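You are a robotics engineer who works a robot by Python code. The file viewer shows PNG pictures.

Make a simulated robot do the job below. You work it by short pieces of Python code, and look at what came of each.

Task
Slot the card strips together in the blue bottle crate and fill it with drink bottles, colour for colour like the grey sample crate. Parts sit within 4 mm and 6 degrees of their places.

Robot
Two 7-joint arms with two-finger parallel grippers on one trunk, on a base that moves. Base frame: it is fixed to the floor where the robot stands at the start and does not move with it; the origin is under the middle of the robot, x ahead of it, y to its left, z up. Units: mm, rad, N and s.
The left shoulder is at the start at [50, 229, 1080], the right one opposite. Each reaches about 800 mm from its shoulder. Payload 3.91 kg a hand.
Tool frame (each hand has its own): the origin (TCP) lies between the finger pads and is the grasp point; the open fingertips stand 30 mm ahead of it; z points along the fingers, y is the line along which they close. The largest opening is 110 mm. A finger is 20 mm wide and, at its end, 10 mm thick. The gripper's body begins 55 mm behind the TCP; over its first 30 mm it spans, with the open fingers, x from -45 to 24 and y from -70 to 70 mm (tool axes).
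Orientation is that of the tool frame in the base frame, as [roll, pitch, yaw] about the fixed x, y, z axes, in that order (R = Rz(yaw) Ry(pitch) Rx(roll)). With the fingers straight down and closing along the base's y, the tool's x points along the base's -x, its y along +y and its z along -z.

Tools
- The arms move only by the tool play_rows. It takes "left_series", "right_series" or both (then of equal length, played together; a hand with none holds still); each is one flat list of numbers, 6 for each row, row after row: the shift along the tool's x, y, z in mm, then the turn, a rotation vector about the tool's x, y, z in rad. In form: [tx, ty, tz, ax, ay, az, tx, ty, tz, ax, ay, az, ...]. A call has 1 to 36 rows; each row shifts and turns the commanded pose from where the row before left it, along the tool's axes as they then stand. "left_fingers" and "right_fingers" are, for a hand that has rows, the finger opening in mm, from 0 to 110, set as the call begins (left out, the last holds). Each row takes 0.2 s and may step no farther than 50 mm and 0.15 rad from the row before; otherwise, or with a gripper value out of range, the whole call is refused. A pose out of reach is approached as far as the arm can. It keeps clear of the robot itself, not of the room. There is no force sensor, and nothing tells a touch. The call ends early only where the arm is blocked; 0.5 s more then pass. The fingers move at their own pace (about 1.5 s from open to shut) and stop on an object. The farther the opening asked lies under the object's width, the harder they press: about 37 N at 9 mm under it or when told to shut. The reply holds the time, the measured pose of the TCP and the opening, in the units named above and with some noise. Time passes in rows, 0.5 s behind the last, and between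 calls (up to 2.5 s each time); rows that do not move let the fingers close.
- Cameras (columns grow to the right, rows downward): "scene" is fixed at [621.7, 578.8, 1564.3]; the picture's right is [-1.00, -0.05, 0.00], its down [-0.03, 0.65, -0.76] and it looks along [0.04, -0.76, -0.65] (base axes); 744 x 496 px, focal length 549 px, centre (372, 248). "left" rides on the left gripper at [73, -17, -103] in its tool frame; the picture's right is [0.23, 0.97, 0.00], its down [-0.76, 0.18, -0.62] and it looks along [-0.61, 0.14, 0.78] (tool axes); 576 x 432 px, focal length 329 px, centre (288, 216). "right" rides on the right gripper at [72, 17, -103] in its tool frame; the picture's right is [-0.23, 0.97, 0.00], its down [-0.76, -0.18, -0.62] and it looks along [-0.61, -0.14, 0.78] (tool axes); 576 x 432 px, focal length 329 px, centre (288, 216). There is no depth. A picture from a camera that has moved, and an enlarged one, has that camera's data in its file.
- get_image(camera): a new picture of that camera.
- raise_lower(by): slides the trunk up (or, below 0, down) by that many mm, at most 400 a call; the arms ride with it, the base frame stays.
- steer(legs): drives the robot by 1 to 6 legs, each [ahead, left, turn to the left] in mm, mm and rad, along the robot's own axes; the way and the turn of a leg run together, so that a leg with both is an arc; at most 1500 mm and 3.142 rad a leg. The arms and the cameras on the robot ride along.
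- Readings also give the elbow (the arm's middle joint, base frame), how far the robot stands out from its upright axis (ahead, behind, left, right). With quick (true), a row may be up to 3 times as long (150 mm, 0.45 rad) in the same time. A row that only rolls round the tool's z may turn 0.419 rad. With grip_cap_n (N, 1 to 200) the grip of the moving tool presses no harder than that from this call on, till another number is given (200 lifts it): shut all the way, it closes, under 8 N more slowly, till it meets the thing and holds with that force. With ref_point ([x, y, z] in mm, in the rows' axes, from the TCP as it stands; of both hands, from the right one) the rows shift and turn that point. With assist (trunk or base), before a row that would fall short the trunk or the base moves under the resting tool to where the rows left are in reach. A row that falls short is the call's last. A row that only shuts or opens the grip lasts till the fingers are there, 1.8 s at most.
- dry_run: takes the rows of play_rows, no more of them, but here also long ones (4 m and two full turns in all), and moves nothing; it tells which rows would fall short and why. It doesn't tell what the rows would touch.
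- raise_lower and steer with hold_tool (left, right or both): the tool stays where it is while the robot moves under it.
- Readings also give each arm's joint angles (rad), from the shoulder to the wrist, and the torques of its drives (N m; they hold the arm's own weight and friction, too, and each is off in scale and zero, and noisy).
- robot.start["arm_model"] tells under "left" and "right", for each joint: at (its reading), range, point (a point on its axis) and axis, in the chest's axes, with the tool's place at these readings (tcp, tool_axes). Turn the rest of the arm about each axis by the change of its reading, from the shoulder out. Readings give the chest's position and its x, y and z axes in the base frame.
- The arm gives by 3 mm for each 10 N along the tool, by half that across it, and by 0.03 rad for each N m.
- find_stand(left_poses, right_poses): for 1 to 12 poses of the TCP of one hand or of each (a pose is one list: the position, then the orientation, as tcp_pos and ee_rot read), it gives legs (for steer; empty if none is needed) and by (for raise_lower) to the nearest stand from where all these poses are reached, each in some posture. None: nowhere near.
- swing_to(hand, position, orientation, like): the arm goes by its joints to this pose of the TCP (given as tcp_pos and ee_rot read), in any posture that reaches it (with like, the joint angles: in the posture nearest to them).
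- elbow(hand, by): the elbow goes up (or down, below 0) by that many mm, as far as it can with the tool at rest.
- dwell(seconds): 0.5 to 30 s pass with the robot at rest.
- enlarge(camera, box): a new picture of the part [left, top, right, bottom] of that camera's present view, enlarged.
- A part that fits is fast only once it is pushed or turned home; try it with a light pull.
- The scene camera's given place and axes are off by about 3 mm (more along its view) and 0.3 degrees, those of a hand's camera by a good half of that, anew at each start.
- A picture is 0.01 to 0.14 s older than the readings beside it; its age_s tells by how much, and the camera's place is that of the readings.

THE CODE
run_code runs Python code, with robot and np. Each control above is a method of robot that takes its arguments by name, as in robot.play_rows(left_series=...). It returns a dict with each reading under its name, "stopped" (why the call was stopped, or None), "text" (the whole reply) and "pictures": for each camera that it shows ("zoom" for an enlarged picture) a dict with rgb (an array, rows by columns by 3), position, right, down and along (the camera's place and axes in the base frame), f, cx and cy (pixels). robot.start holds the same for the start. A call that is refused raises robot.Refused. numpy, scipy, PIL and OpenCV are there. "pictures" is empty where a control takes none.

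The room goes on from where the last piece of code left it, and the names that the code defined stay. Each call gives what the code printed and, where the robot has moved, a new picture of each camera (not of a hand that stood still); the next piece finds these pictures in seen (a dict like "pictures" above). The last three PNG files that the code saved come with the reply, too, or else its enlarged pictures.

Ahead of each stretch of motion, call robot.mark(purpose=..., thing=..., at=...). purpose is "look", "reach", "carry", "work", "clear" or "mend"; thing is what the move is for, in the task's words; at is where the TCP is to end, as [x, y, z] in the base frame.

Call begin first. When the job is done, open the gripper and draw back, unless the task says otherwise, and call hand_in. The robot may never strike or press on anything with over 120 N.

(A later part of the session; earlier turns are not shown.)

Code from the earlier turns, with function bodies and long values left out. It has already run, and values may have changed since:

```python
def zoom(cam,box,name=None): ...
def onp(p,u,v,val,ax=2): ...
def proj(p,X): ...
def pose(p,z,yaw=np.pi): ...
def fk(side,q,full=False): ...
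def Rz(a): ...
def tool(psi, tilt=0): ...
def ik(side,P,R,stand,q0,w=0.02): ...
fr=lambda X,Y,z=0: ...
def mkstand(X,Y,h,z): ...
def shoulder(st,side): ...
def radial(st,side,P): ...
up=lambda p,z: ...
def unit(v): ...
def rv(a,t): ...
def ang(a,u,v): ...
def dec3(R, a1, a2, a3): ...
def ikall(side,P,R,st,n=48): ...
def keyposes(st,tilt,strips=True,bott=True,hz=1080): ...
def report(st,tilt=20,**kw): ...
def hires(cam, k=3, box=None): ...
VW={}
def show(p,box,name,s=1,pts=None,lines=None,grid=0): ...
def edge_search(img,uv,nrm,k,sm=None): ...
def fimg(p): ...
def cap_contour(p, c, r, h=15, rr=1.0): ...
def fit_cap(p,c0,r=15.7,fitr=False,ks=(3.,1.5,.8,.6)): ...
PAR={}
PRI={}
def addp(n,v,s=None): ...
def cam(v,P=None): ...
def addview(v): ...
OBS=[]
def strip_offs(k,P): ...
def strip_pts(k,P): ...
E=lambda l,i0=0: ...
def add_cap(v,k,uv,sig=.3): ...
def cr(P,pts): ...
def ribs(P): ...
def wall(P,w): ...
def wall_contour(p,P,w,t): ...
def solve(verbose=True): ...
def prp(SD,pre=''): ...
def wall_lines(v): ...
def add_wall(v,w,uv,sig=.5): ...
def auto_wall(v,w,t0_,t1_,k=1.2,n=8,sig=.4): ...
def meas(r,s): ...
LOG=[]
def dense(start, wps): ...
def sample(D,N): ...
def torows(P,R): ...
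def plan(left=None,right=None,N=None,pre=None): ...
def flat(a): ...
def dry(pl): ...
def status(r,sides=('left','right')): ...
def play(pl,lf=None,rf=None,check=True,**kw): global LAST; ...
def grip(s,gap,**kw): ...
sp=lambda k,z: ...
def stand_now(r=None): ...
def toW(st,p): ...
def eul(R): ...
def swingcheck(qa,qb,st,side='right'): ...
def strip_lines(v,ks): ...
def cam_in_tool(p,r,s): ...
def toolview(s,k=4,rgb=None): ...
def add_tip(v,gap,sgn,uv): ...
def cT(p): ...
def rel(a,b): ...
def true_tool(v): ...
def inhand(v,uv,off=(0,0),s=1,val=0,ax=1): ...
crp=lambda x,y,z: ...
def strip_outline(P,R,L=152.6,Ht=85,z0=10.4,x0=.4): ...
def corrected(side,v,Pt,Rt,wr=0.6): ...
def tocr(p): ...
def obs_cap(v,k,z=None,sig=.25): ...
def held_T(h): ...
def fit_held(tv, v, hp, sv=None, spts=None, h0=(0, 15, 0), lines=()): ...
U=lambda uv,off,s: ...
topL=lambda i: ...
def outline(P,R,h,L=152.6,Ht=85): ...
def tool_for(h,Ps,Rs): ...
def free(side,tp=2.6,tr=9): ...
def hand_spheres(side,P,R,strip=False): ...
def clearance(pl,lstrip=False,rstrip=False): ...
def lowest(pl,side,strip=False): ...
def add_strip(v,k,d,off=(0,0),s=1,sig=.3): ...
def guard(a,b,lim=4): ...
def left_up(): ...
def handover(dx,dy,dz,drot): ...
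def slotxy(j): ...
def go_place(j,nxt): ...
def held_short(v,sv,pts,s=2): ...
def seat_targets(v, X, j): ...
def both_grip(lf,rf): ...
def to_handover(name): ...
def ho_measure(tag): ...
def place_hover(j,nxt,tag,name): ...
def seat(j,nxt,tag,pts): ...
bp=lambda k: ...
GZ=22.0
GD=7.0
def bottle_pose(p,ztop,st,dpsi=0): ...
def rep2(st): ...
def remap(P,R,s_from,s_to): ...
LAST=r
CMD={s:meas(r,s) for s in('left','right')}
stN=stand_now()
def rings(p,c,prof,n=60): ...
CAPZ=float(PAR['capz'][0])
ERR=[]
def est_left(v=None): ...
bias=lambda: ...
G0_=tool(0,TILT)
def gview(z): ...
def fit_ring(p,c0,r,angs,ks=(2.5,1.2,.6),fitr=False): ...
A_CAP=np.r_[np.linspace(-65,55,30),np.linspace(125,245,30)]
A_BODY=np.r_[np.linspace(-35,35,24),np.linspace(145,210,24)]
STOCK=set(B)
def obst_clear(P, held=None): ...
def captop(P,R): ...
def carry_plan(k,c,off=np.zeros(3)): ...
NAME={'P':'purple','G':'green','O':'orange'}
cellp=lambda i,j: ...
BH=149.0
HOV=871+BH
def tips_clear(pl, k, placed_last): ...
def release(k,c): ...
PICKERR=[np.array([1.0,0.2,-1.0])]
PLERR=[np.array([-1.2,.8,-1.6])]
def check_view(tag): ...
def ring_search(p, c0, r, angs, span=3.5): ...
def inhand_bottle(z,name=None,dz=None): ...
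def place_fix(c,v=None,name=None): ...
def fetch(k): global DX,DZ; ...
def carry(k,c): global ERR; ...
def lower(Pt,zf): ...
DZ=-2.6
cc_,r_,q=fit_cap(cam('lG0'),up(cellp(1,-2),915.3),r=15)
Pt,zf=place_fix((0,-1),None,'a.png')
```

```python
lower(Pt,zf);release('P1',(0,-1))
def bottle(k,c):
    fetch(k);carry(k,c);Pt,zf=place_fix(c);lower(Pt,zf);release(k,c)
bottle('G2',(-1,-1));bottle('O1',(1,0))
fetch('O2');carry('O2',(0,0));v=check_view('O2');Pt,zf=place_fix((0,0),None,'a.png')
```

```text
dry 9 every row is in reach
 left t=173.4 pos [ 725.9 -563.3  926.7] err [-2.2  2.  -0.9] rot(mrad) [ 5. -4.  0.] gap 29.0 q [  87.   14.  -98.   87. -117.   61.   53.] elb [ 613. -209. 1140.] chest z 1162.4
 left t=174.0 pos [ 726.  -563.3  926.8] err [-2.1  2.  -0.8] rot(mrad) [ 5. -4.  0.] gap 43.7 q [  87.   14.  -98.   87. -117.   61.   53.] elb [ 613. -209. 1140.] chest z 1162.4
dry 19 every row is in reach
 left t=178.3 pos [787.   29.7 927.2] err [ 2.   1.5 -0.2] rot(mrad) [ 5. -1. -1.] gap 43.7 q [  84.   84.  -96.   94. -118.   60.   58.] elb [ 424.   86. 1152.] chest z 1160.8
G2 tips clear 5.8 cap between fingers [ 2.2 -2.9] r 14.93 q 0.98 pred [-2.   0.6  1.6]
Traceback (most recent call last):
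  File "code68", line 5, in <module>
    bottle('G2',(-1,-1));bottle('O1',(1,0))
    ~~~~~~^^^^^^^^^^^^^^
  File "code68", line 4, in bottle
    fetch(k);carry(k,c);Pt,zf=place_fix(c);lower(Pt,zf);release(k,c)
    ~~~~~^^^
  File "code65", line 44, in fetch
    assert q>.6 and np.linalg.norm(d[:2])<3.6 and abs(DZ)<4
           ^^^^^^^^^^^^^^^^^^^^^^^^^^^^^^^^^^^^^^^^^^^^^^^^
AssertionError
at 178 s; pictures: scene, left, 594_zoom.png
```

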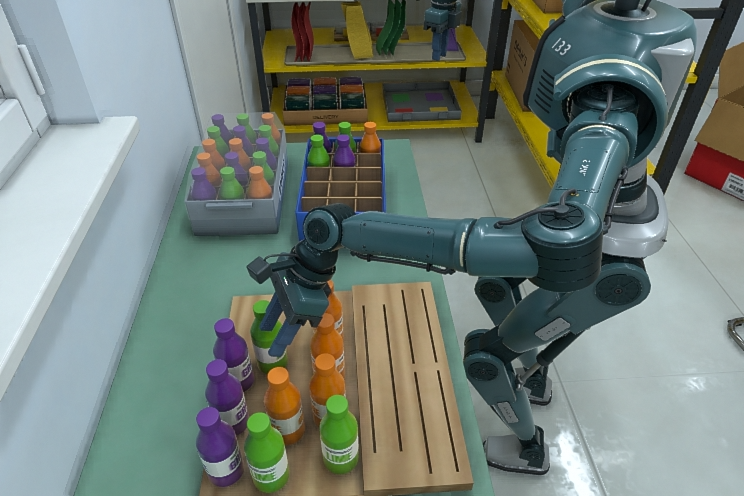

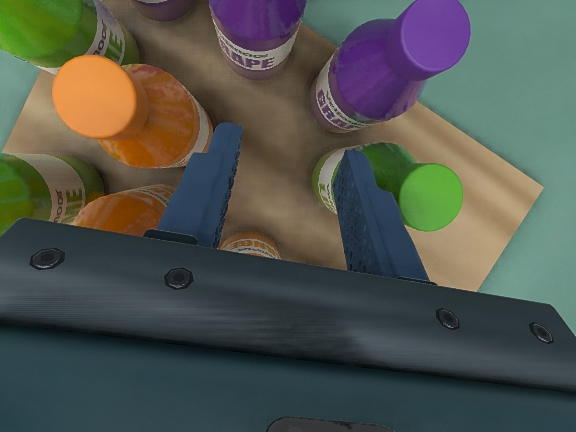

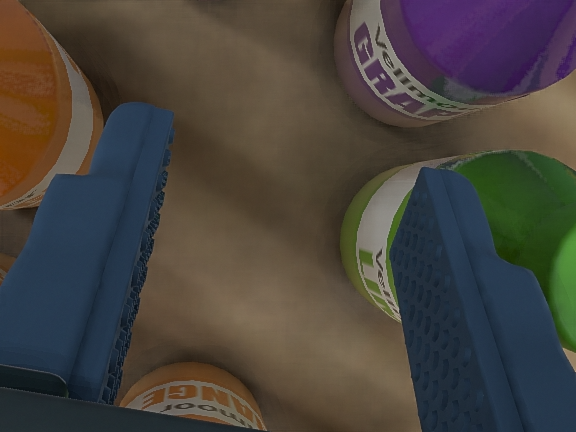

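```python
VW['lG']=hires('left',3,[0,0,576,300]);addview('lG')
VW['sB']=hires('scene',4,[186,124,558,496])
L=[]
for k in sorted(STOCK):
    if k=='G2': continue
    c,r_,q=fit_cap(cam('sB'),up(bp(k),CAPZ),r=15);print('scene',k,(c[:2]-PAR['b_'+k]).round(1),round(q,2));L.append(cap_contour(cam('sB'),c,15)[0][:48])
for k in('O4','P2'):
    c,r_,q=fit_cap(cam('lG'),up(bp(k),CAPZ),r=15);print('hand',k,(c[:2]-PAR['b_'+k]).round(1),round(q,2))
g1,r_,q=fit_cap(cam('lG'),onp(cam('lG'),432*3,197*3,CAPZ),r=15,fitr=True);print('G2 hand',g1,r_,q,'moved',g1[:2]-PAR['b_G2'])
g2,r_,q=fit_cap(cam('sB'),g1,r=15);print('G2 scene',g2,q)
show(VW['sB'],[740,1080,1460,1984],'a.png',1.4,lines=L+rings(cam('sB'),g1,[(15,CAPZ-1),(24,CAPZ-BH)]))
show(VW['lG'],[0,0,1728,900],'b.png',.9,lines=rings(cam('lG'),g1,[(15,CAPZ-1),(26,CAPZ-BH+3)]))
print([ (t,) for t,_ in LOG[-3:]])
```

```text
scene G3 [-0.1  0.1] 0.95
scene G4 [-0.1  0.1] 0.97
scene O1 [0.2 0.2] 0.95
scene O2 [0.2 0.1] 0.95
scene O3 [-0.   0.1] 0.88
scene O4 [0.  0.1] 0.98
scene P2 [-0.1  0.3] 1.0
scene P3 [0.  0.1] 0.97
scene P4 [-0.1  0.1] 0.95
hand O4 [ 2.3 -0.6] 0.98
hand P2 [1.3 0.1] 0.94
G2 hand [824.1 -21.9 916.5] 14.824292538939298 1.0 moved [ 28.1 -55.9]
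G2 scene [822.3 -21.8 916.5] 0.953125
[(173.4,), (174.0,), (178.3,)]
at 178 s; pictures: a.png, b.png
```

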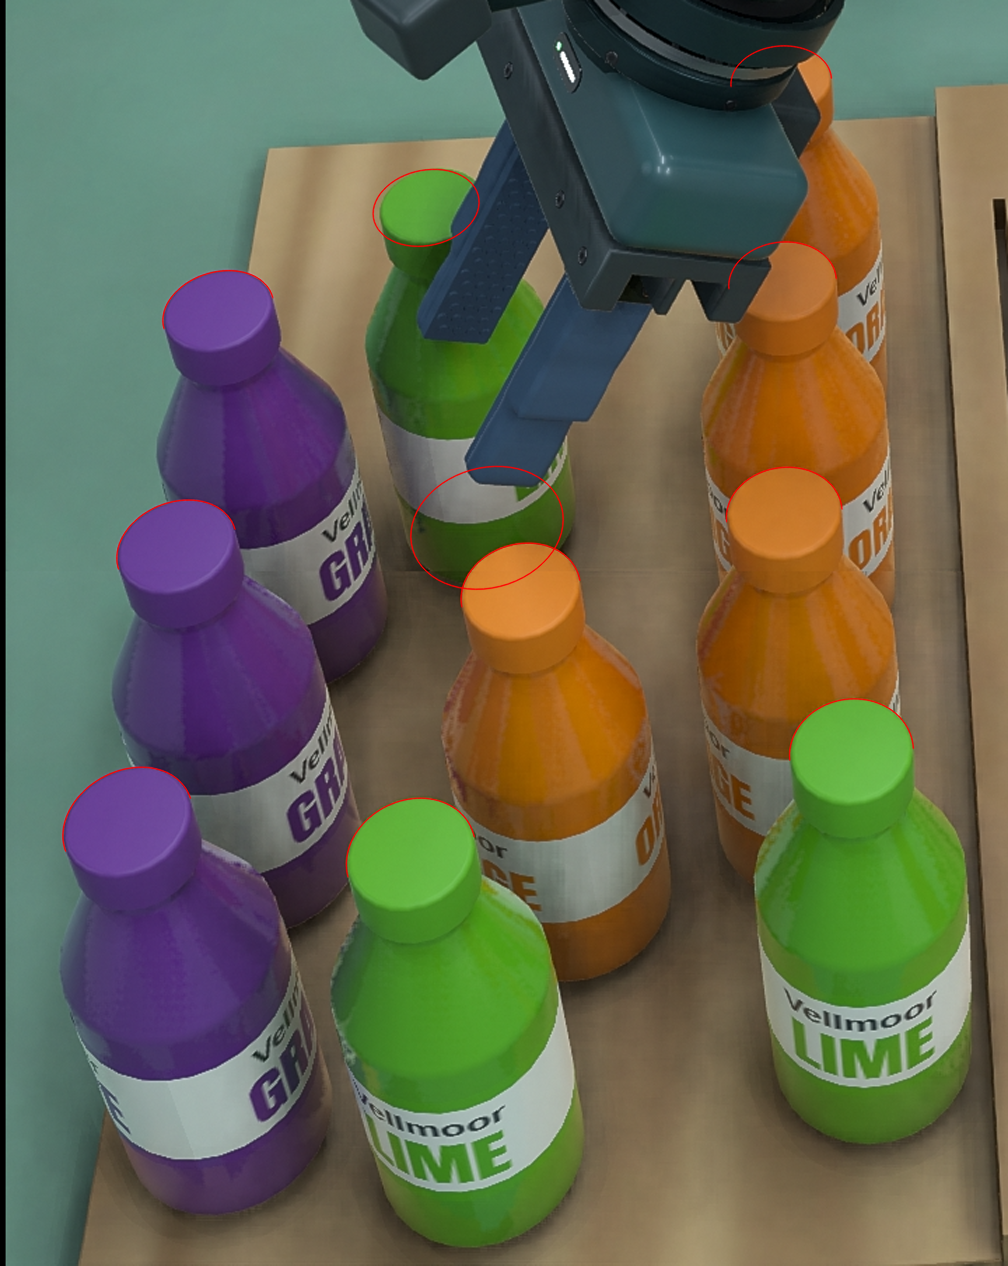

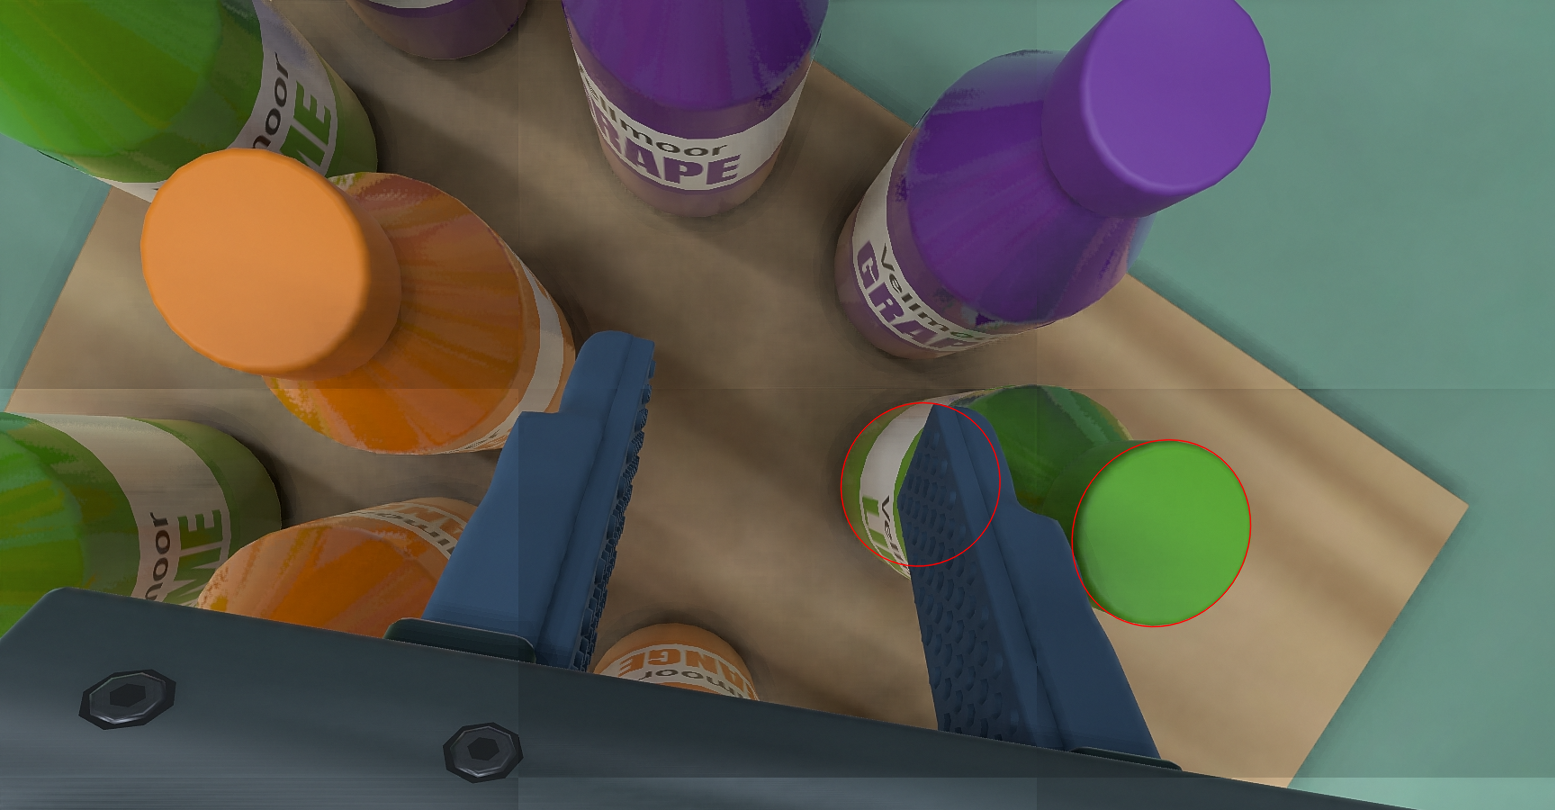

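```python
OBS[:]=[o for o in OBS if o[4]!='G2'];PRI['b_G2']=(g2[:2].copy(),np.ones(2));PAR['b_G2']=g2[:2].copy()
PICKERR[:]=[np.array([1.2,1.3,0.6])]*2+[np.array([2,1.5,-.2])]
def lagged(P,tau=0.22):
    t=np.arange(len(P))*.2;tt=np.arange(0,t[-1]+.8,.02);Q=np.stack([np.interp(tt,t,P[:,k]) for k in range(3)],1);O=Q.copy()
    for i in range(1,len(Q)): O[i]=O[i-1]+(Q[i]-O[i-1])*(.02/tau)
    return Q[::2],O[::2]
def fetch(k,cruise=72,purpose='reach',v=46):
    global DZ,DX
    Pg,Rg=bottle_pose(bp(k),CAPZ,stN);Pc=Pg-np.mean(PICKERR[-3:],0);P0,R0_=CMD['left']
    robot.mark(purpose=purpose,thing=NAME[k[0]]+' bottle',at=Pg.tolist())
    pl=plan(left=[dict(p=P0+[0,0,28],R=R0_,v=18,b=0),dict(p=P0+[0,0,cruise],b=(cruise-40,50),v=v),dict(p=Pc+[0,0,cruise],b=(70,cruise-42),v=v,R=Rg),dict(p=Pc+[0,0,38],v=20)])
    for Q in lagged(pl['left'][0]):
        side=np.linalg.norm((Q-Q[0])[:,:2],axis=1)>3;assert Q[side,2].min()>CAPZ+31+8,Q[side,2].min()
    play(pl)
    P,R=est_left();e=P-CMD['left'][0];PICKERR.append(e)
    z=zoom('left',[180,40,420,260]);z['cam']='left';VW['tmp']=z
    c,r,q=ring_search(cam('tmp'),up(bp(k),CAPZ-1),14.9,np.linspace(0,360,60),3)
    print(k,'cap seen off',(c[:2]-bp(k)[:2]).round(1),'r',round(r,2),'q',round(q,2));assert q>.6 and abs(r-14.9)<.5 and np.linalg.norm(c[:2]-bp(k)[:2])<3.5
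    sh=up(c,0)-bp(k);Pc=Pg-e+sh*.6
    play(plan(left=[dict(p=Pc+[0,0,28],v=12,b=4),dict(p=Pc,v=18)]))
    P,R=est_left();pred=G0_@(R.T@(up(bp(k),CAPZ-GD)-P)-[0,0,GZ]);DZ=pred[2]
    z=zoom('left',[180,80,400,260]);d,r,q,tl,rb,qb=inhand_bottle(z);DX=d[0]
    print(k,'cap between fingers',d[:2].round(1),'r',round(r,2),'q',round(q,2),'pred',pred.round(1))
    assert q>.6 and np.linalg.norm(d[:2])<3.4 and abs(DZ)<4
    r=grip('left',18);assert 27<r['left_finger_gap']<31.5
def carry_plan(k,c,off=np.zeros(3)):
    Pe,Re=bottle_pose(cellp(*c),HOV,stN);Pe=Pe-bias()-off;P0,R0_=CMD['left'];best=None
    for h in (118,135,150,172):
        for vx in (0,-25,25,-50):
            for bl in (70,45,25):
                a=P0+[0,0,h];e=up(Pe,max(Pe[2]+14,min(a[2],Pe[2]+30)));u=np.clip((-320-a[1])/(e[1]-a[1]),.25,.8);m=a+(e-a)*u;m[0]+=vx
                if h>140: m[2]=a[2]
                n=e+unit(m-e)*min(70,np.linalg.norm(m-e)*.6)
                w=[dict(p=P0+[0,0,12],v=14,b=0,R=R0_),dict(p=a,b=(bl,bl)),dict(p=m,b=80),dict(p=n,b=0),dict(p=e,b=(40,10),R=Re,v=26),dict(p=Pe,v=12)]
                pl=plan(left=w);X0=np.array([captop(p_,r_) for p_,r_ in zip(*pl['left'][:2])]);ok=True;mn=1e3
                for X in lagged(X0):
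                    cl=obst_clear(X,k)
                    mv=np.linalg.norm((X-X[0])[:,:2],axis=1)>2;far=np.linalg.norm((X-X0[-1])[:,:2],axis=1)>12
                    ok&=cl[mv&far].min()>=12 and cl[~far].min()>=7;mn=min(mn,cl[mv&far].min())
                sc=len(X0)+abs(vx)*.004+h*.004-min(mn,25)*.06
                if ok and (best is None or sc<best[0]): best=(sc,pl,h,vx,bl,mn)
    print('carry',k,c,'lift',best[2],'via',best[3],'blend',best[4],'clear',round(best[5],1))
    return best[1]
fetch('G2',56,'mend',22);carry('G2',(-1,-1));v=check_view('G2');Pt,zf=place_fix((-1,-1),None,'a.png')
```

```text
dry 8 every row is in reach
 left t=180.2 pos [811.6 -27.9 967.2] err [ 1.2 -1.2  1. ] rot(mrad) [ 4. -3. -2.] gap 43.7 q [  86.   78.  -91.   95. -116.   67.   55.] elb [ 454.   76. 1156.] chest z 1160.7
G2 cap seen off [ 0.1 -0.2] r 14.89 q 0.87
dry 5 every row is in reach
 left t=181.5 pos [812.8 -23.5 928.8] err [1.9 1.  1.7] rot(mrad) [ 5. -4. -0.] gap 43.7 q [  82.   77.  -93.   94. -118.   61.   57.] elb [ 455.   74. 1149.] chest z 1160.8
G2 cap between fingers [-1.2 -1.9] r 14.81 q 1.0 pred [-2.2 -2.  -0. ]
 left t=182.3 pos [812.8 -23.8 928.8] err [1.9 0.7 1.7] rot(mrad) [ 6. -2. -1.] gap 29.3 q [  82.   77.  -93.   94. -118.   61.   57.] elb [ 455.   74. 1149.] chest z 1160.8
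carry G2 (-1, -1) lift 118 via -50 blend 25 clear 12.6
dry 20 every row is in reach
 left t=186.6 pos [ 667.2 -566.8 1032.7] err [-0.7  0.2  0.1] rot(mrad) [ 5.  1. -0.] gap 29.3 q [  93.   16.  -88.   99. -110.   74.   53.] elb [ 614. -198. 1179.] chest z 1164.6
(-1, -1) in hand [-1.   0.2] r 14.89 26.82 tilt [-0.2 -0.7] top [ -61.8  -61.5 1020.9] bottom [-63.7 -61.5 871.9] shift [ 0.8 -0.1]
at 187 s; pictures: scene, left, b.png, a.png
```

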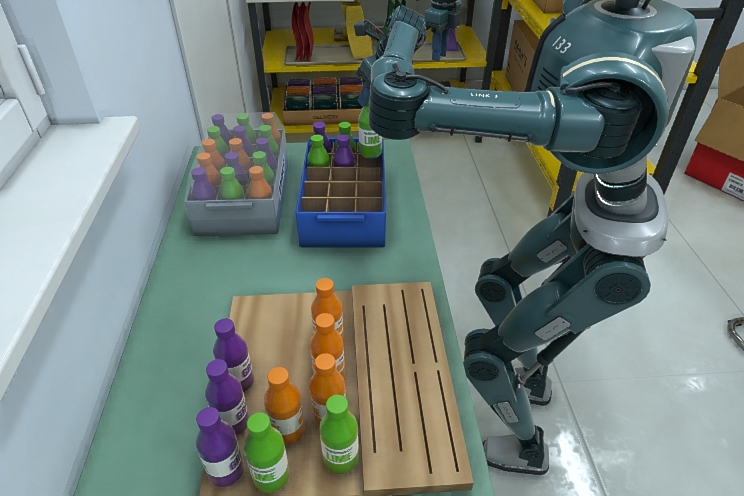

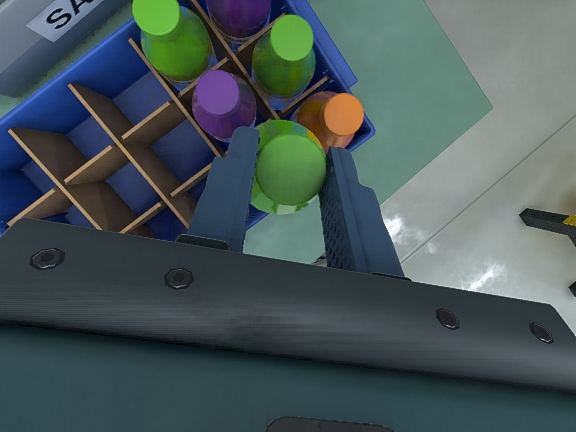

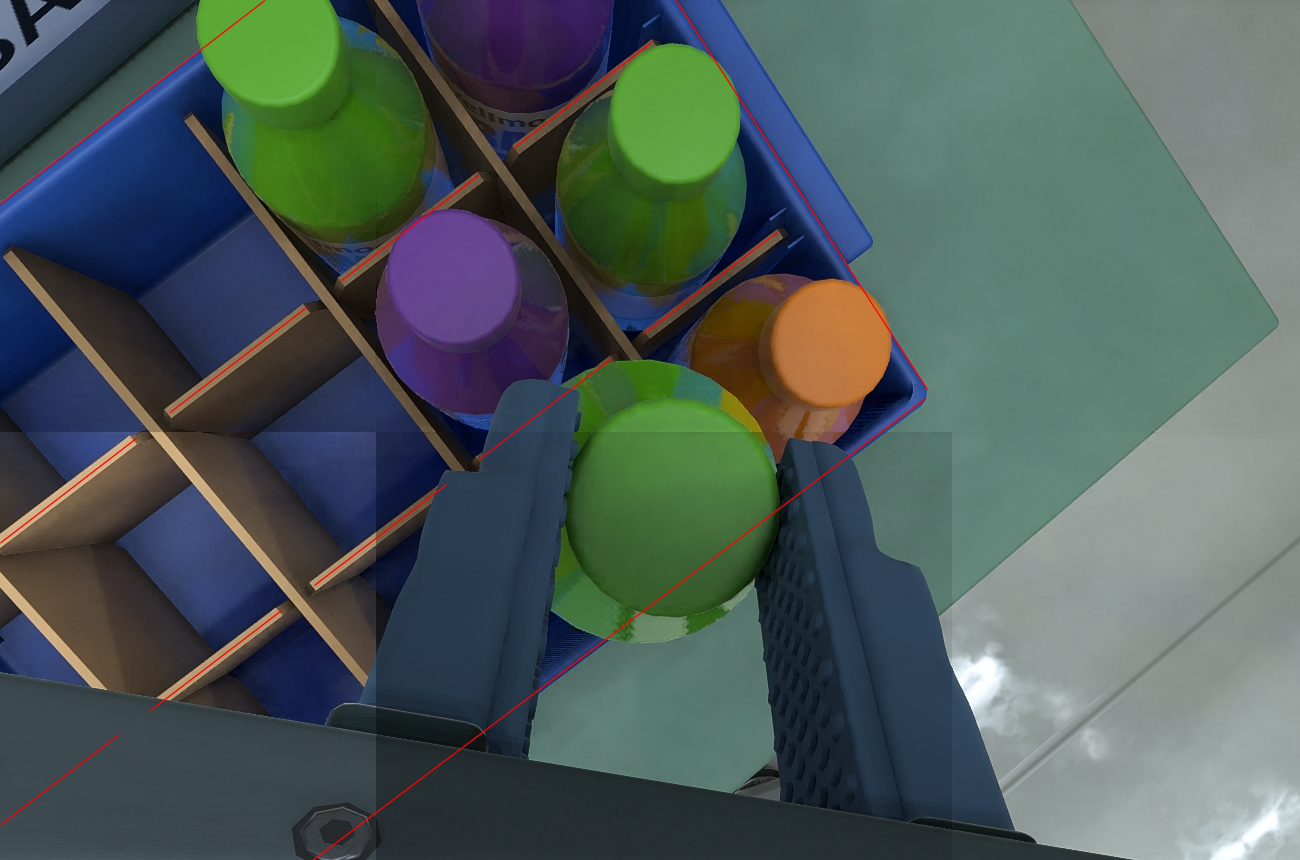

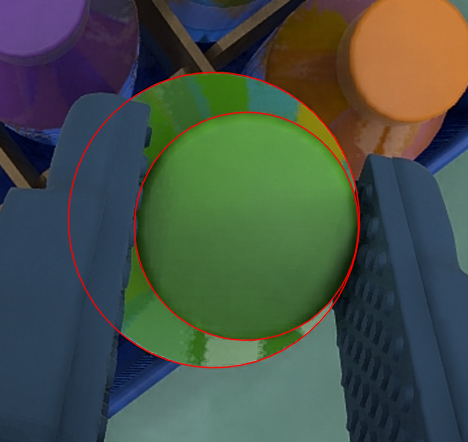

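```python
import inspect
def lower(Pt,zf):
    Pt=Pt-[.4,.6,0]
    play(plan(left=[dict(p=up(Pt,Pt[2]-7),v=9,b=3),dict(p=up(Pt,Pt[2]-30),v=11,b=0),dict(p=up(Pt,zf+8),v=26,b=0),dict(p=up(Pt,zf-0.8),v=7)]))
    P,R=meas(LAST,'left');assert abs(P[2]-CMD['left'][0][2])<5 and free('left',6,14)
GERR=[np.array([1.2,1.5,.7])]*3
def fetch(k,cruise=76,purpose='reach',v=46):
    global DZ,DX
    Pg,Rg=bottle_pose(bp(k),CAPZ,stN);Pc=Pg-np.mean(GERR[-5:],0);P0,R0_=CMD['left']
    robot.mark(purpose=purpose,thing=NAME[k[0]]+' bottle',at=Pg.tolist())
    pl=plan(left=[dict(p=P0+[0,0,28],R=R0_,v=18,b=0),dict(p=P0+[0,0,cruise],b=(cruise-40,50),v=v),dict(p=Pc+[0,0,cruise],b=(70,cruise-44),v=v,R=Rg),dict(p=Pc+[0,0,40],v=20)])
    for Q in lagged(pl['left'][0]):
        side=np.linalg.norm((Q-Q[0])[:,:2],axis=1)>3;assert Q[side,2].min()>CAPZ+31+8,Q[side,2].min()
    play(pl)
    P,R=est_left();e=P-CMD['left'][0]
    z=zoom('left',[180,40,420,260]);z['cam']='left';VW['tmp']=z
    c,r,q=ring_search(cam('tmp'),up(bp(k),CAPZ-1),14.9,np.linspace(0,360,60),3)
    print(k,'cap seen off',(c[:2]-bp(k)[:2]).round(1),'r',round(r,2),'q',round(q,2));assert q>.6 and abs(r-14.9)<.5 and np.linalg.norm(c[:2]-bp(k)[:2])<3.5
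    sh=up(c,0)-bp(k);Pc=Pg-(.4*e+.6*np.mean(GERR[-5:],0))+sh*.3
    play(plan(left=[dict(p=Pc+[0,0,28],v=14,b=4),dict(p=Pc,v=18)]))
    P,R=est_left();GERR.append(P-CMD['left'][0]);pred=G0_@(R.T@(up(bp(k),CAPZ-GD)-P)-[0,0,GZ]);DZ=pred[2]
    z=zoom('left',[180,80,400,260]);d,r,q,tl,rb,qb=inhand_bottle(z);DX=d[0]
    print(k,'cap between fingers',d[:2].round(1),'r',round(r,2),'q',round(q,2),'pred',pred.round(1))
    assert q>.6 and np.linalg.norm(d[:2])<3.4 and abs(DZ)<4
    r=grip('left',18);assert 27<r['left_finger_gap']<31.5
lower(Pt,zf);release('G2',(-1,-1))
bottle('O1',(1,0))
fetch('O2');carry('O2',(0,0));v=check_view('O2');Pt,zf=place_fix((0,0),None,'a.png')
```

```text
dry 10 every row is in reach
 left t=188.9 pos [ 666.4 -566.6  927.4] err [-1.9  1.1  1.4] rot(mrad) [ 3. -6.  2.] gap 29.3 q [  84.   16.  -96.   98. -122.   66.   57.] elb [ 611. -200. 1129.] chest z 1162.3
 left t=189.5 pos [ 666.3 -566.   926.2] err [-2.   1.7  0.2] rot(mrad) [ 3. -6.  2.] gap 44.1 q [  83.   16.  -96.   98. -123.   66.   58.] elb [ 609. -200. 1124.] chest z 1162.2
dry 17 every row is in reach
 left t=193.3 pos [716.5 -79.7 969.4] err [0.5 2.2 1.6] rot(mrad) [ 2.  0. -2.] gap 44.1 q [  84.   88.  -90.  121. -121.   72.   68.] elb [ 404.   97. 1164.] chest z 1166.7
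O1 cap seen off [0.8 0.2] r 14.74 q 0.8
dry 4 every row is in reach
 left t=194.6 pos [716.6 -81.1 927.9] err [0.4 1.  0.4] rot(mrad) [ 3.  1. -2.] gap 44.1 q [  79.   86.  -93.  119. -127.   66.   71.] elb [ 410.   94. 1156.] chest z 1166.7
O1 cap between fingers [-0.3 -0.2] r 14.74 q 1.0 pred [-0.2  0.1  0.9]
 left t=195.3 pos [717.7 -80.3 928.5] err [1.5 1.8 1. ] rot(mrad) [ 3.  1. -2.] gap 28.5 q [  79.   86.  -93.  119. -127.   66.   71.] elb [ 410.   94. 1156.] chest z 1166.7
carry O1 (1, 0) lift 118 via 0 blend 25 clear 19.7
dry 17 every row is in reach
 left t=199.1 pos [ 786.5 -499.9 1031.6] err [-1.3  0.9  0. ] rot(mrad) [-3.  1. -6.] gap 28.5 q [  90.   23.  -84.   85. -111.   74.   45.] elb [ 612. -166. 1168.] chest z 1166.7
(1, 0) in hand [-0.2  0.2] r 14.74 26.66 tilt [-0.  -0.3] top [  62.4    1.1 1019.8] bottom [ 61.7   0.3 870.8] shift [ 0.7 -0.1]
dry 9 every row is in reach
 left t=201.2 pos [ 787.3 -500.6  927.2] err [-0.7  0.9  1.1] rot(mrad) [-1. -2. -3.] gap 28.5 q [  80.   22.  -89.   83. -121.   65.   48.] elb [ 611. -165. 1117.] chest z 1166.7
 left t=201.8 pos [ 787.8 -499.4  926.1] err [-0.2  2.1 -0. ] rot(mrad) [ 1. -3. -2.] gap 43.8 q [  80.   22.  -89.   83. -121.   64.   48.] elb [ 609. -165. 1116.] chest z 1166.7
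dry 17 every row is in reach
 left t=205.7 pos [708.5  -2.8 969.4] err [0.8 1.3 1.4] rot(mrad) [ 1.  0. -5.] gap 43.8 q [  79.   96.  -85.  117. -119.   70.   66.] elb [ 366.  110. 1164.] chest z 1159.7
O2 cap seen off [-0.5 -0.7] r 14.69 q 0.85
dry 4 every row is in reach
 left t=206.8 pos [709.5  -2.  928.2] err [1.7 2.1 0.6] rot(mrad) [ 4. -1. -4.] gap 43.8 q [  74.   94.  -88.  115. -124.   64.   70.] elb [ 374.  106. 1161.] chest z 1159.7
O2 cap between fingers [-0.3  0.3] r 14.84 q 0.97 pred [-0.7  0.1  0.3]
 left t=207.6 pos [708.4  -4.5 928.7] err [ 0.6 -0.4  1.1] rot(mrad) [ 4. -1. -4.] gap 28.7 q [  74.   94.  -88.  115. -124.   64.   70.] elb [ 374.  106. 1161.] chest z 1159.7
carry O2 (0, 0) lift 118 via 0 blend 25 clear 14.3
dry 19 every row is in reach
 left t=211.9 pos [ 726.1 -501.  1032.3] err [0.2 2.3 0.1] rot(mrad) [ 6. -3. -5.] gap 28.7 q [  90.   25.  -83.   98. -112.   78.   51.] elb [ 613. -151. 1162.] chest z 1159.5
(0, 0) in hand [0.1 0. ] r 14.84 26.8 tilt [-0.1  0.1] top [   2.5    0.6 1020.8] bottom [  2.9   1.6 871.8] shift [-2.7 -1. ]
at 212 s; pictures: scene, left, b.png, a.png
```

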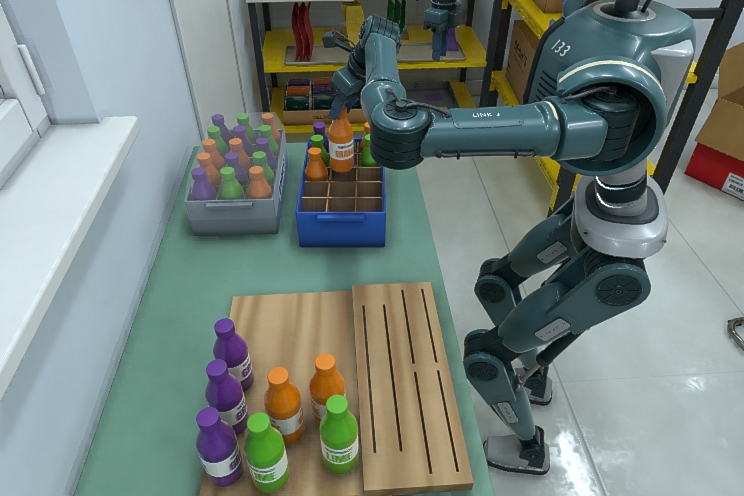

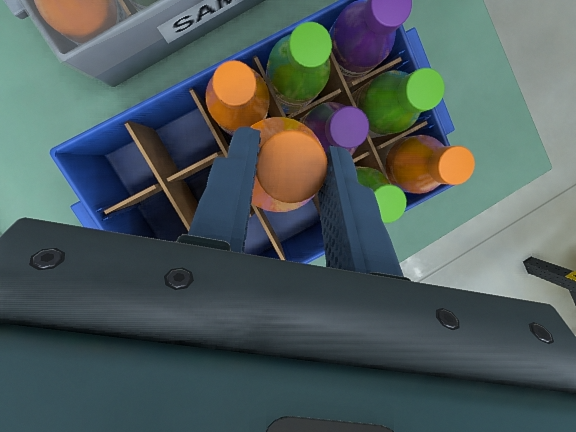

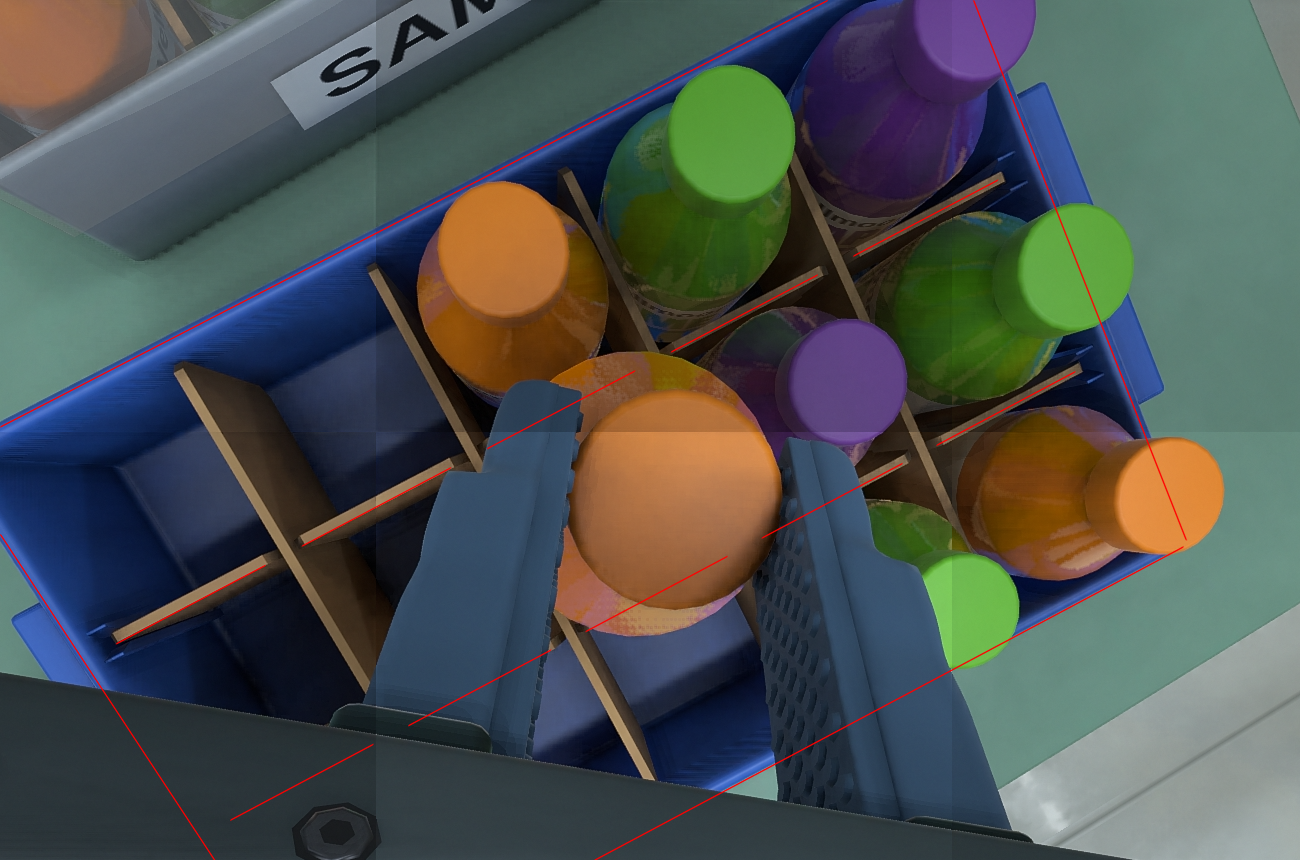

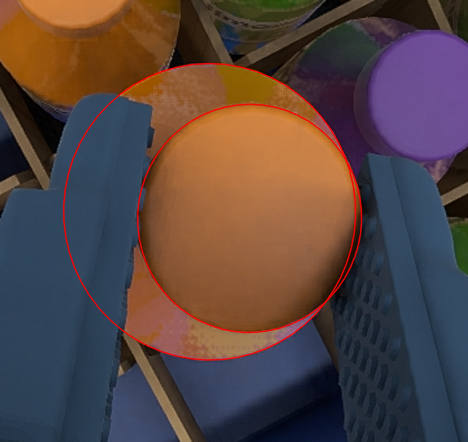

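```python
lower(Pt+[.6,0,0],zf);release('O2',(0,0))
bottle('P2',(-1,0))
fetch('O3');carry('O3',(1,1));v=check_view('O3');Pt,zf=place_fix((1,1),None,'a.png')
```

```text
dry 10 every row is in reach
 left t=214.1 pos [ 722.  -503.5  927.3] err [-1.4  1.4  1.5] rot(mrad) [ 6. -1. -5.] gap 28.7 q [  79.   25.  -89.   98. -125.   70.   55.] elb [ 605. -148. 1102.] chest z 1159.6
 left t=214.9 pos [ 721.  -504.1  925.9] err [-2.4  0.8  0.1] rot(mrad) [ 6. -1. -5.] gap 43.5 q [  79.   25.  -89.   98. -125.   70.   55.] elb [ 605. -148. 1102.] chest z 1159.6
dry 18 every row is in reach
 left t=218.9 pos [864.6  13.8 968.8] err [ 2.3 -0.4  0.8] rot(mrad) [ 2. -2. -6.] gap 43.5 q [  80.   71.  -82.   76. -113.   65.   43.] elb [ 484.   53. 1143.] chest z 1161.2
P2 cap seen off [ 1.3 -0.9] r 14.61 q 0.9
dry 4 every row is in reach
 left t=220.1 pos [864.3  16.3 929.6] err [2.3 1.6 1.5] rot(mrad) [ 2. -2. -6.] gap 43.5 q [  76.   70.  -83.   75. -114.   60.   45.] elb [ 485.   54. 1134.] chest z 1161.2
P2 cap between fingers [-0.5  0.2] r 14.82 q 0.98 pred [-0.9  0.8 -0.9]
 left t=220.9 pos [864.2  16.4 929.7] err [2.2 1.7 1.6] rot(mrad) [ 0. -2. -7.] gap 28.6 q [  76.   70.  -83.   75. -114.   60.   45.] elb [ 485.   55. 1135.] chest z 1161.2
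carry P2 (-1, 0) lift 118 via -50 blend 25 clear 13.2
dry 20 every row is in reach
 left t=225.3 pos [ 661.5 -503.3 1034.4] err [-1.9  2.4  1.5] rot(mrad) [-2.  1. -6.] gap 28.6 q [  90.   27.  -83.  111. -112.   80.   58.] elb [ 606. -143. 1164.] chest z 1159.9
(-1, 0) in hand [-0.2  0. ] r 14.99 26.94 tilt [-0.2 -0.1] top [ -63.8    0.8 1021.6] bottom [-64.7   0.8 872.6] shift [ 2.  -0.3]
dry 10 every row is in reach
 left t=227.8 pos [ 664.6 -505.2  927.7] err [-0.4  1.4  2. ] rot(mrad) [-4. -1. -7.] gap 28.6 q [  81.   27.  -92.  109. -126.   71.   61.] elb [ 606. -144. 1110.] chest z 1157.5
 left t=228.3 pos [ 664.6 -504.7  925. ] err [-0.4  1.9 -0.7] rot(mrad) [-4. -1. -7.] gap 44.6 q [  80.   27.  -92.  109. -126.   71.   61.] elb [ 603. -144. 1110.] chest z 1157.4
dry 19 every row is in reach
 left t=232.6 pos [700.8  76.1 970.4] err [1.6 2.1 2.6] rot(mrad) [-1. -5. -6.] gap 44.6 q [  78.  101.  -85.  109. -116.   67.   62.] elb [ 337.  114. 1167.] chest z 1157.3
O3 cap seen off [ 0.1 -1. ] r 14.74 q 0.68
dry 4 every row is in reach
 left t=233.8 pos [700.2  73.  927.5] err [ 1.  -0.7  0.3] rot(mrad) [-1. -5. -6.] gap 44.6 q [  74.  100.  -89.  108. -120.   61.   67.] elb [ 343.  111. 1167.] chest z 1157.3
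O3 cap between fingers [0.5 1.6] r 14.79 q 1.0 pred [0.5 1.4 0.7]
 left t=234.6 pos [700.1  73.1 927.6] err [ 0.9 -0.6  0.4] rot(mrad) [-1. -5. -6.] gap 29.3 q [  74.  100.  -89.  108. -120.   61.   67.] elb [ 343.  111. 1167.] chest z 1157.3
carry O3 (1, 1) lift 118 via 0 blend 25 clear 18.4
dry 19 every row is in reach
 left t=238.8 pos [ 784.1 -439.2 1031.5] err [0.4 1.1 0.6] rot(mrad) [ 1.  1. -6.] gap 29.3 q [  88.   32.  -81.   94. -114.   78.   49.] elb [ 602. -116. 1157.] chest z 1161.5
(1, 1) in hand [0.6 0.1] r 14.83 26.77 tilt [-0.2  0.3] top [  63.6   61.8 1019.9] bottom [ 63.3  63.  870.9] shift [-0.7 -0.2]
at 239 s; pictures: scene, left, b.png, a.png
```

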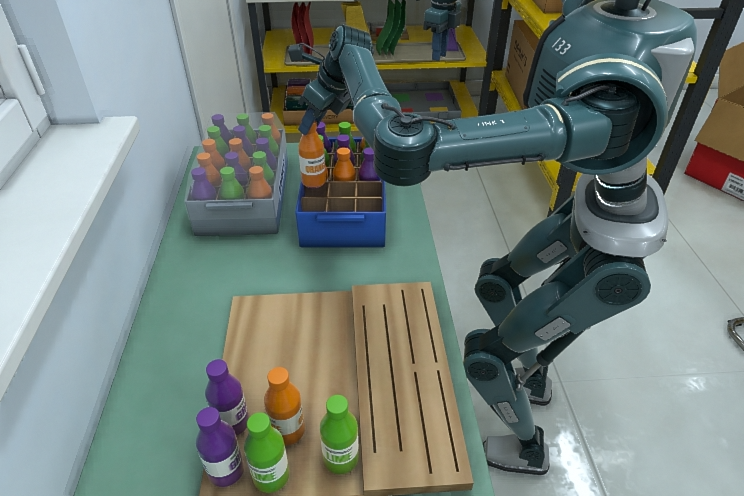

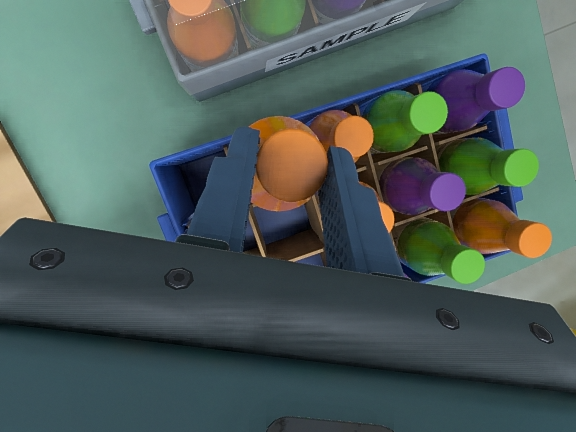

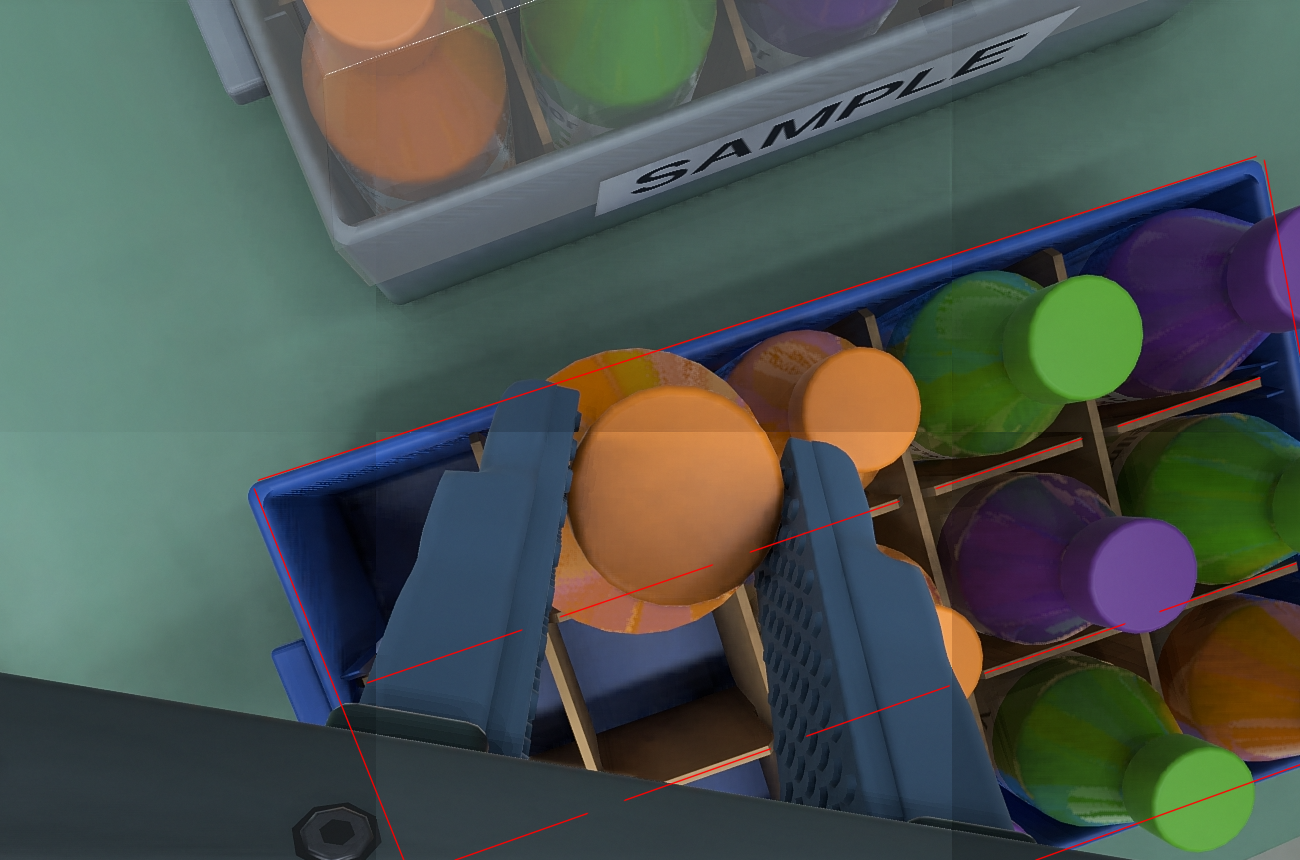

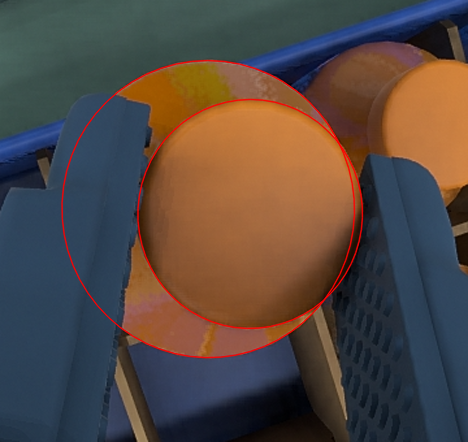

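```python
lower(Pt+[0,.7,0],zf);release('O3',(1,1))
bottle('P3',(0,1))
fetch('G4');carry('G4',(-1,1));v=check_view('G4');Pt,zf=place_fix((-1,1),None,'a.png')
```

```text
dry 9 every row is in reach
 left t=240.8 pos [ 782.4 -439.3  927.1] err [-0.2  1.1  1.8] rot(mrad) [ 1.  1. -4.] gap 29.3 q [  79.   32.  -87.   93. -123.   68.   52.] elb [ 599. -115. 1106.] chest z 1161.1
 left t=241.4 pos [ 783.  -439.3  926.7] err [0.4 1.1 1.4] rot(mrad) [ 1.  1. -4.] gap 44.1 q [  78.   32.  -87.   93. -123.   68.   52.] elb [ 599. -115. 1106.] chest z 1161.0
dry 18 every row is in reach
 left t=245.3 pos [855.   92.3 969.7] err [ 1.7 -0.5  1.9] rot(mrad) [-2.  3. -8.] gap 44.1 q [  77.   74.  -78.   68. -111.   64.   38.] elb [ 472.   66. 1142.] chest z 1161.1
P3 cap seen off [1.4 1.1] r 14.72 q 0.93
dry 4 every row is in reach
 left t=246.6 pos [856.1  94.4 930. ] err [2.6 0.8 2.3] rot(mrad) [-2.  3. -8.] gap 44.1 q [  76.   73.  -84.   66. -110.   58.   40.] elb [ 471.   63. 1136.] chest z 1158.6
P3 cap between fingers [-0.3  0.8] r 14.91 q 0.97 pred [-0.7  0.4 -1. ]
 left t=247.3 pos [856.1  94.5 930. ] err [2.6 0.9 2.3] rot(mrad) [-3.  3. -8.] gap 28.9 q [  76.   73.  -84.   66. -110.   58.   40.] elb [ 471.   63. 1136.] chest z 1158.5
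carry P3 (0, 1) lift 118 via -50 blend 25 clear 16.6
dry 20 every row is in reach
 left t=251.8 pos [ 722.  -441.6 1033.3] err [0.2 1.  1.1] rot(mrad) [ 1.  0. -6.] gap 28.9 q [  88.   35.  -81.  108. -114.   80.   56.] elb [ 597.  -99. 1158.] chest z 1162.8
(0, 1) in hand [-0.4 -0. ] r 14.86 26.85 tilt [0.1 0.1] top [   0.7   61.5 1019.6] bottom [  0.9  61.9 870.6] shift [-0.8  0.6]
dry 9 every row is in reach
 left t=253.9 pos [ 720.7 -441.2  929.2] err [0.1 1.4 2.2] rot(mrad) [-1. -0. -5.] gap 28.9 q [  77.   35.  -87.  107. -127.   72.   58.] elb [ 593.  -97. 1104.] chest z 1162.8
 left t=254.5 pos [ 720.8 -441.2  929.3] err [0.2 1.4 2.3] rot(mrad) [-1. -0. -5.] gap 43.6 q [  77.   35.  -87.  107. -127.   72.   58.] elb [ 593.  -97. 1104.] chest z 1162.8
dry 19 every row is in reach
 left t=258.7 pos [677.4 144.6 970.7] err [1.4 1.1 3.1] rot(mrad) [ 3.  2. -6.] gap 43.6 q [  79.  105.  -86.  103. -114.   65.   59.] elb [ 311.  114. 1174.] chest z 1160.2
G4 cap seen off [ 1.  -0.7] r 14.69 q 0.87
dry 4 every row is in reach
 left t=259.7 pos [679.7 145.7 928.8] err [3.7 2.3 1.9] rot(mrad) [ 5.  1. -5.] gap 43.6 q [  75.  104.  -91.  101. -117.   58.   64.] elb [ 320.  115. 1173.] chest z 1160.2
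G4 cap between fingers [-1.5  1.2] r 14.91 q 0.92 pred [-2.4  0.7  0. ]
 left t=260.5 pos [679.6 145.8 929. ] err [3.6 2.4 2.1] rot(mrad) [ 5.  1. -5.] gap 28.7 q [  75.  104.  -91.  101. -117.   58.   64.] elb [ 320.  115. 1173.] chest z 1160.2
carry G4 (-1, 1) lift 118 via -50 blend 25 clear 17.2
dry 21 every row is in reach
 left t=265.2 pos [ 660.8 -443.9 1030.5] err [-0.2  1.2 -0.6] rot(mrad) [ 1. -2. -2.] gap 28.7 q [  87.   36.  -80.  120. -114.   84.   61.] elb [ 598.  -92. 1146.] chest z 1160.3
(-1, 1) in hand [-1.4  0. ] r 14.92 26.88 tilt [-0.1  0. ] top [ -62.1   62.5 1018.2] bottom [-61.9  63.  869.2] shift [-0.4 -0.5]
at 265 s; pictures: scene, left, b.png, a.png
```

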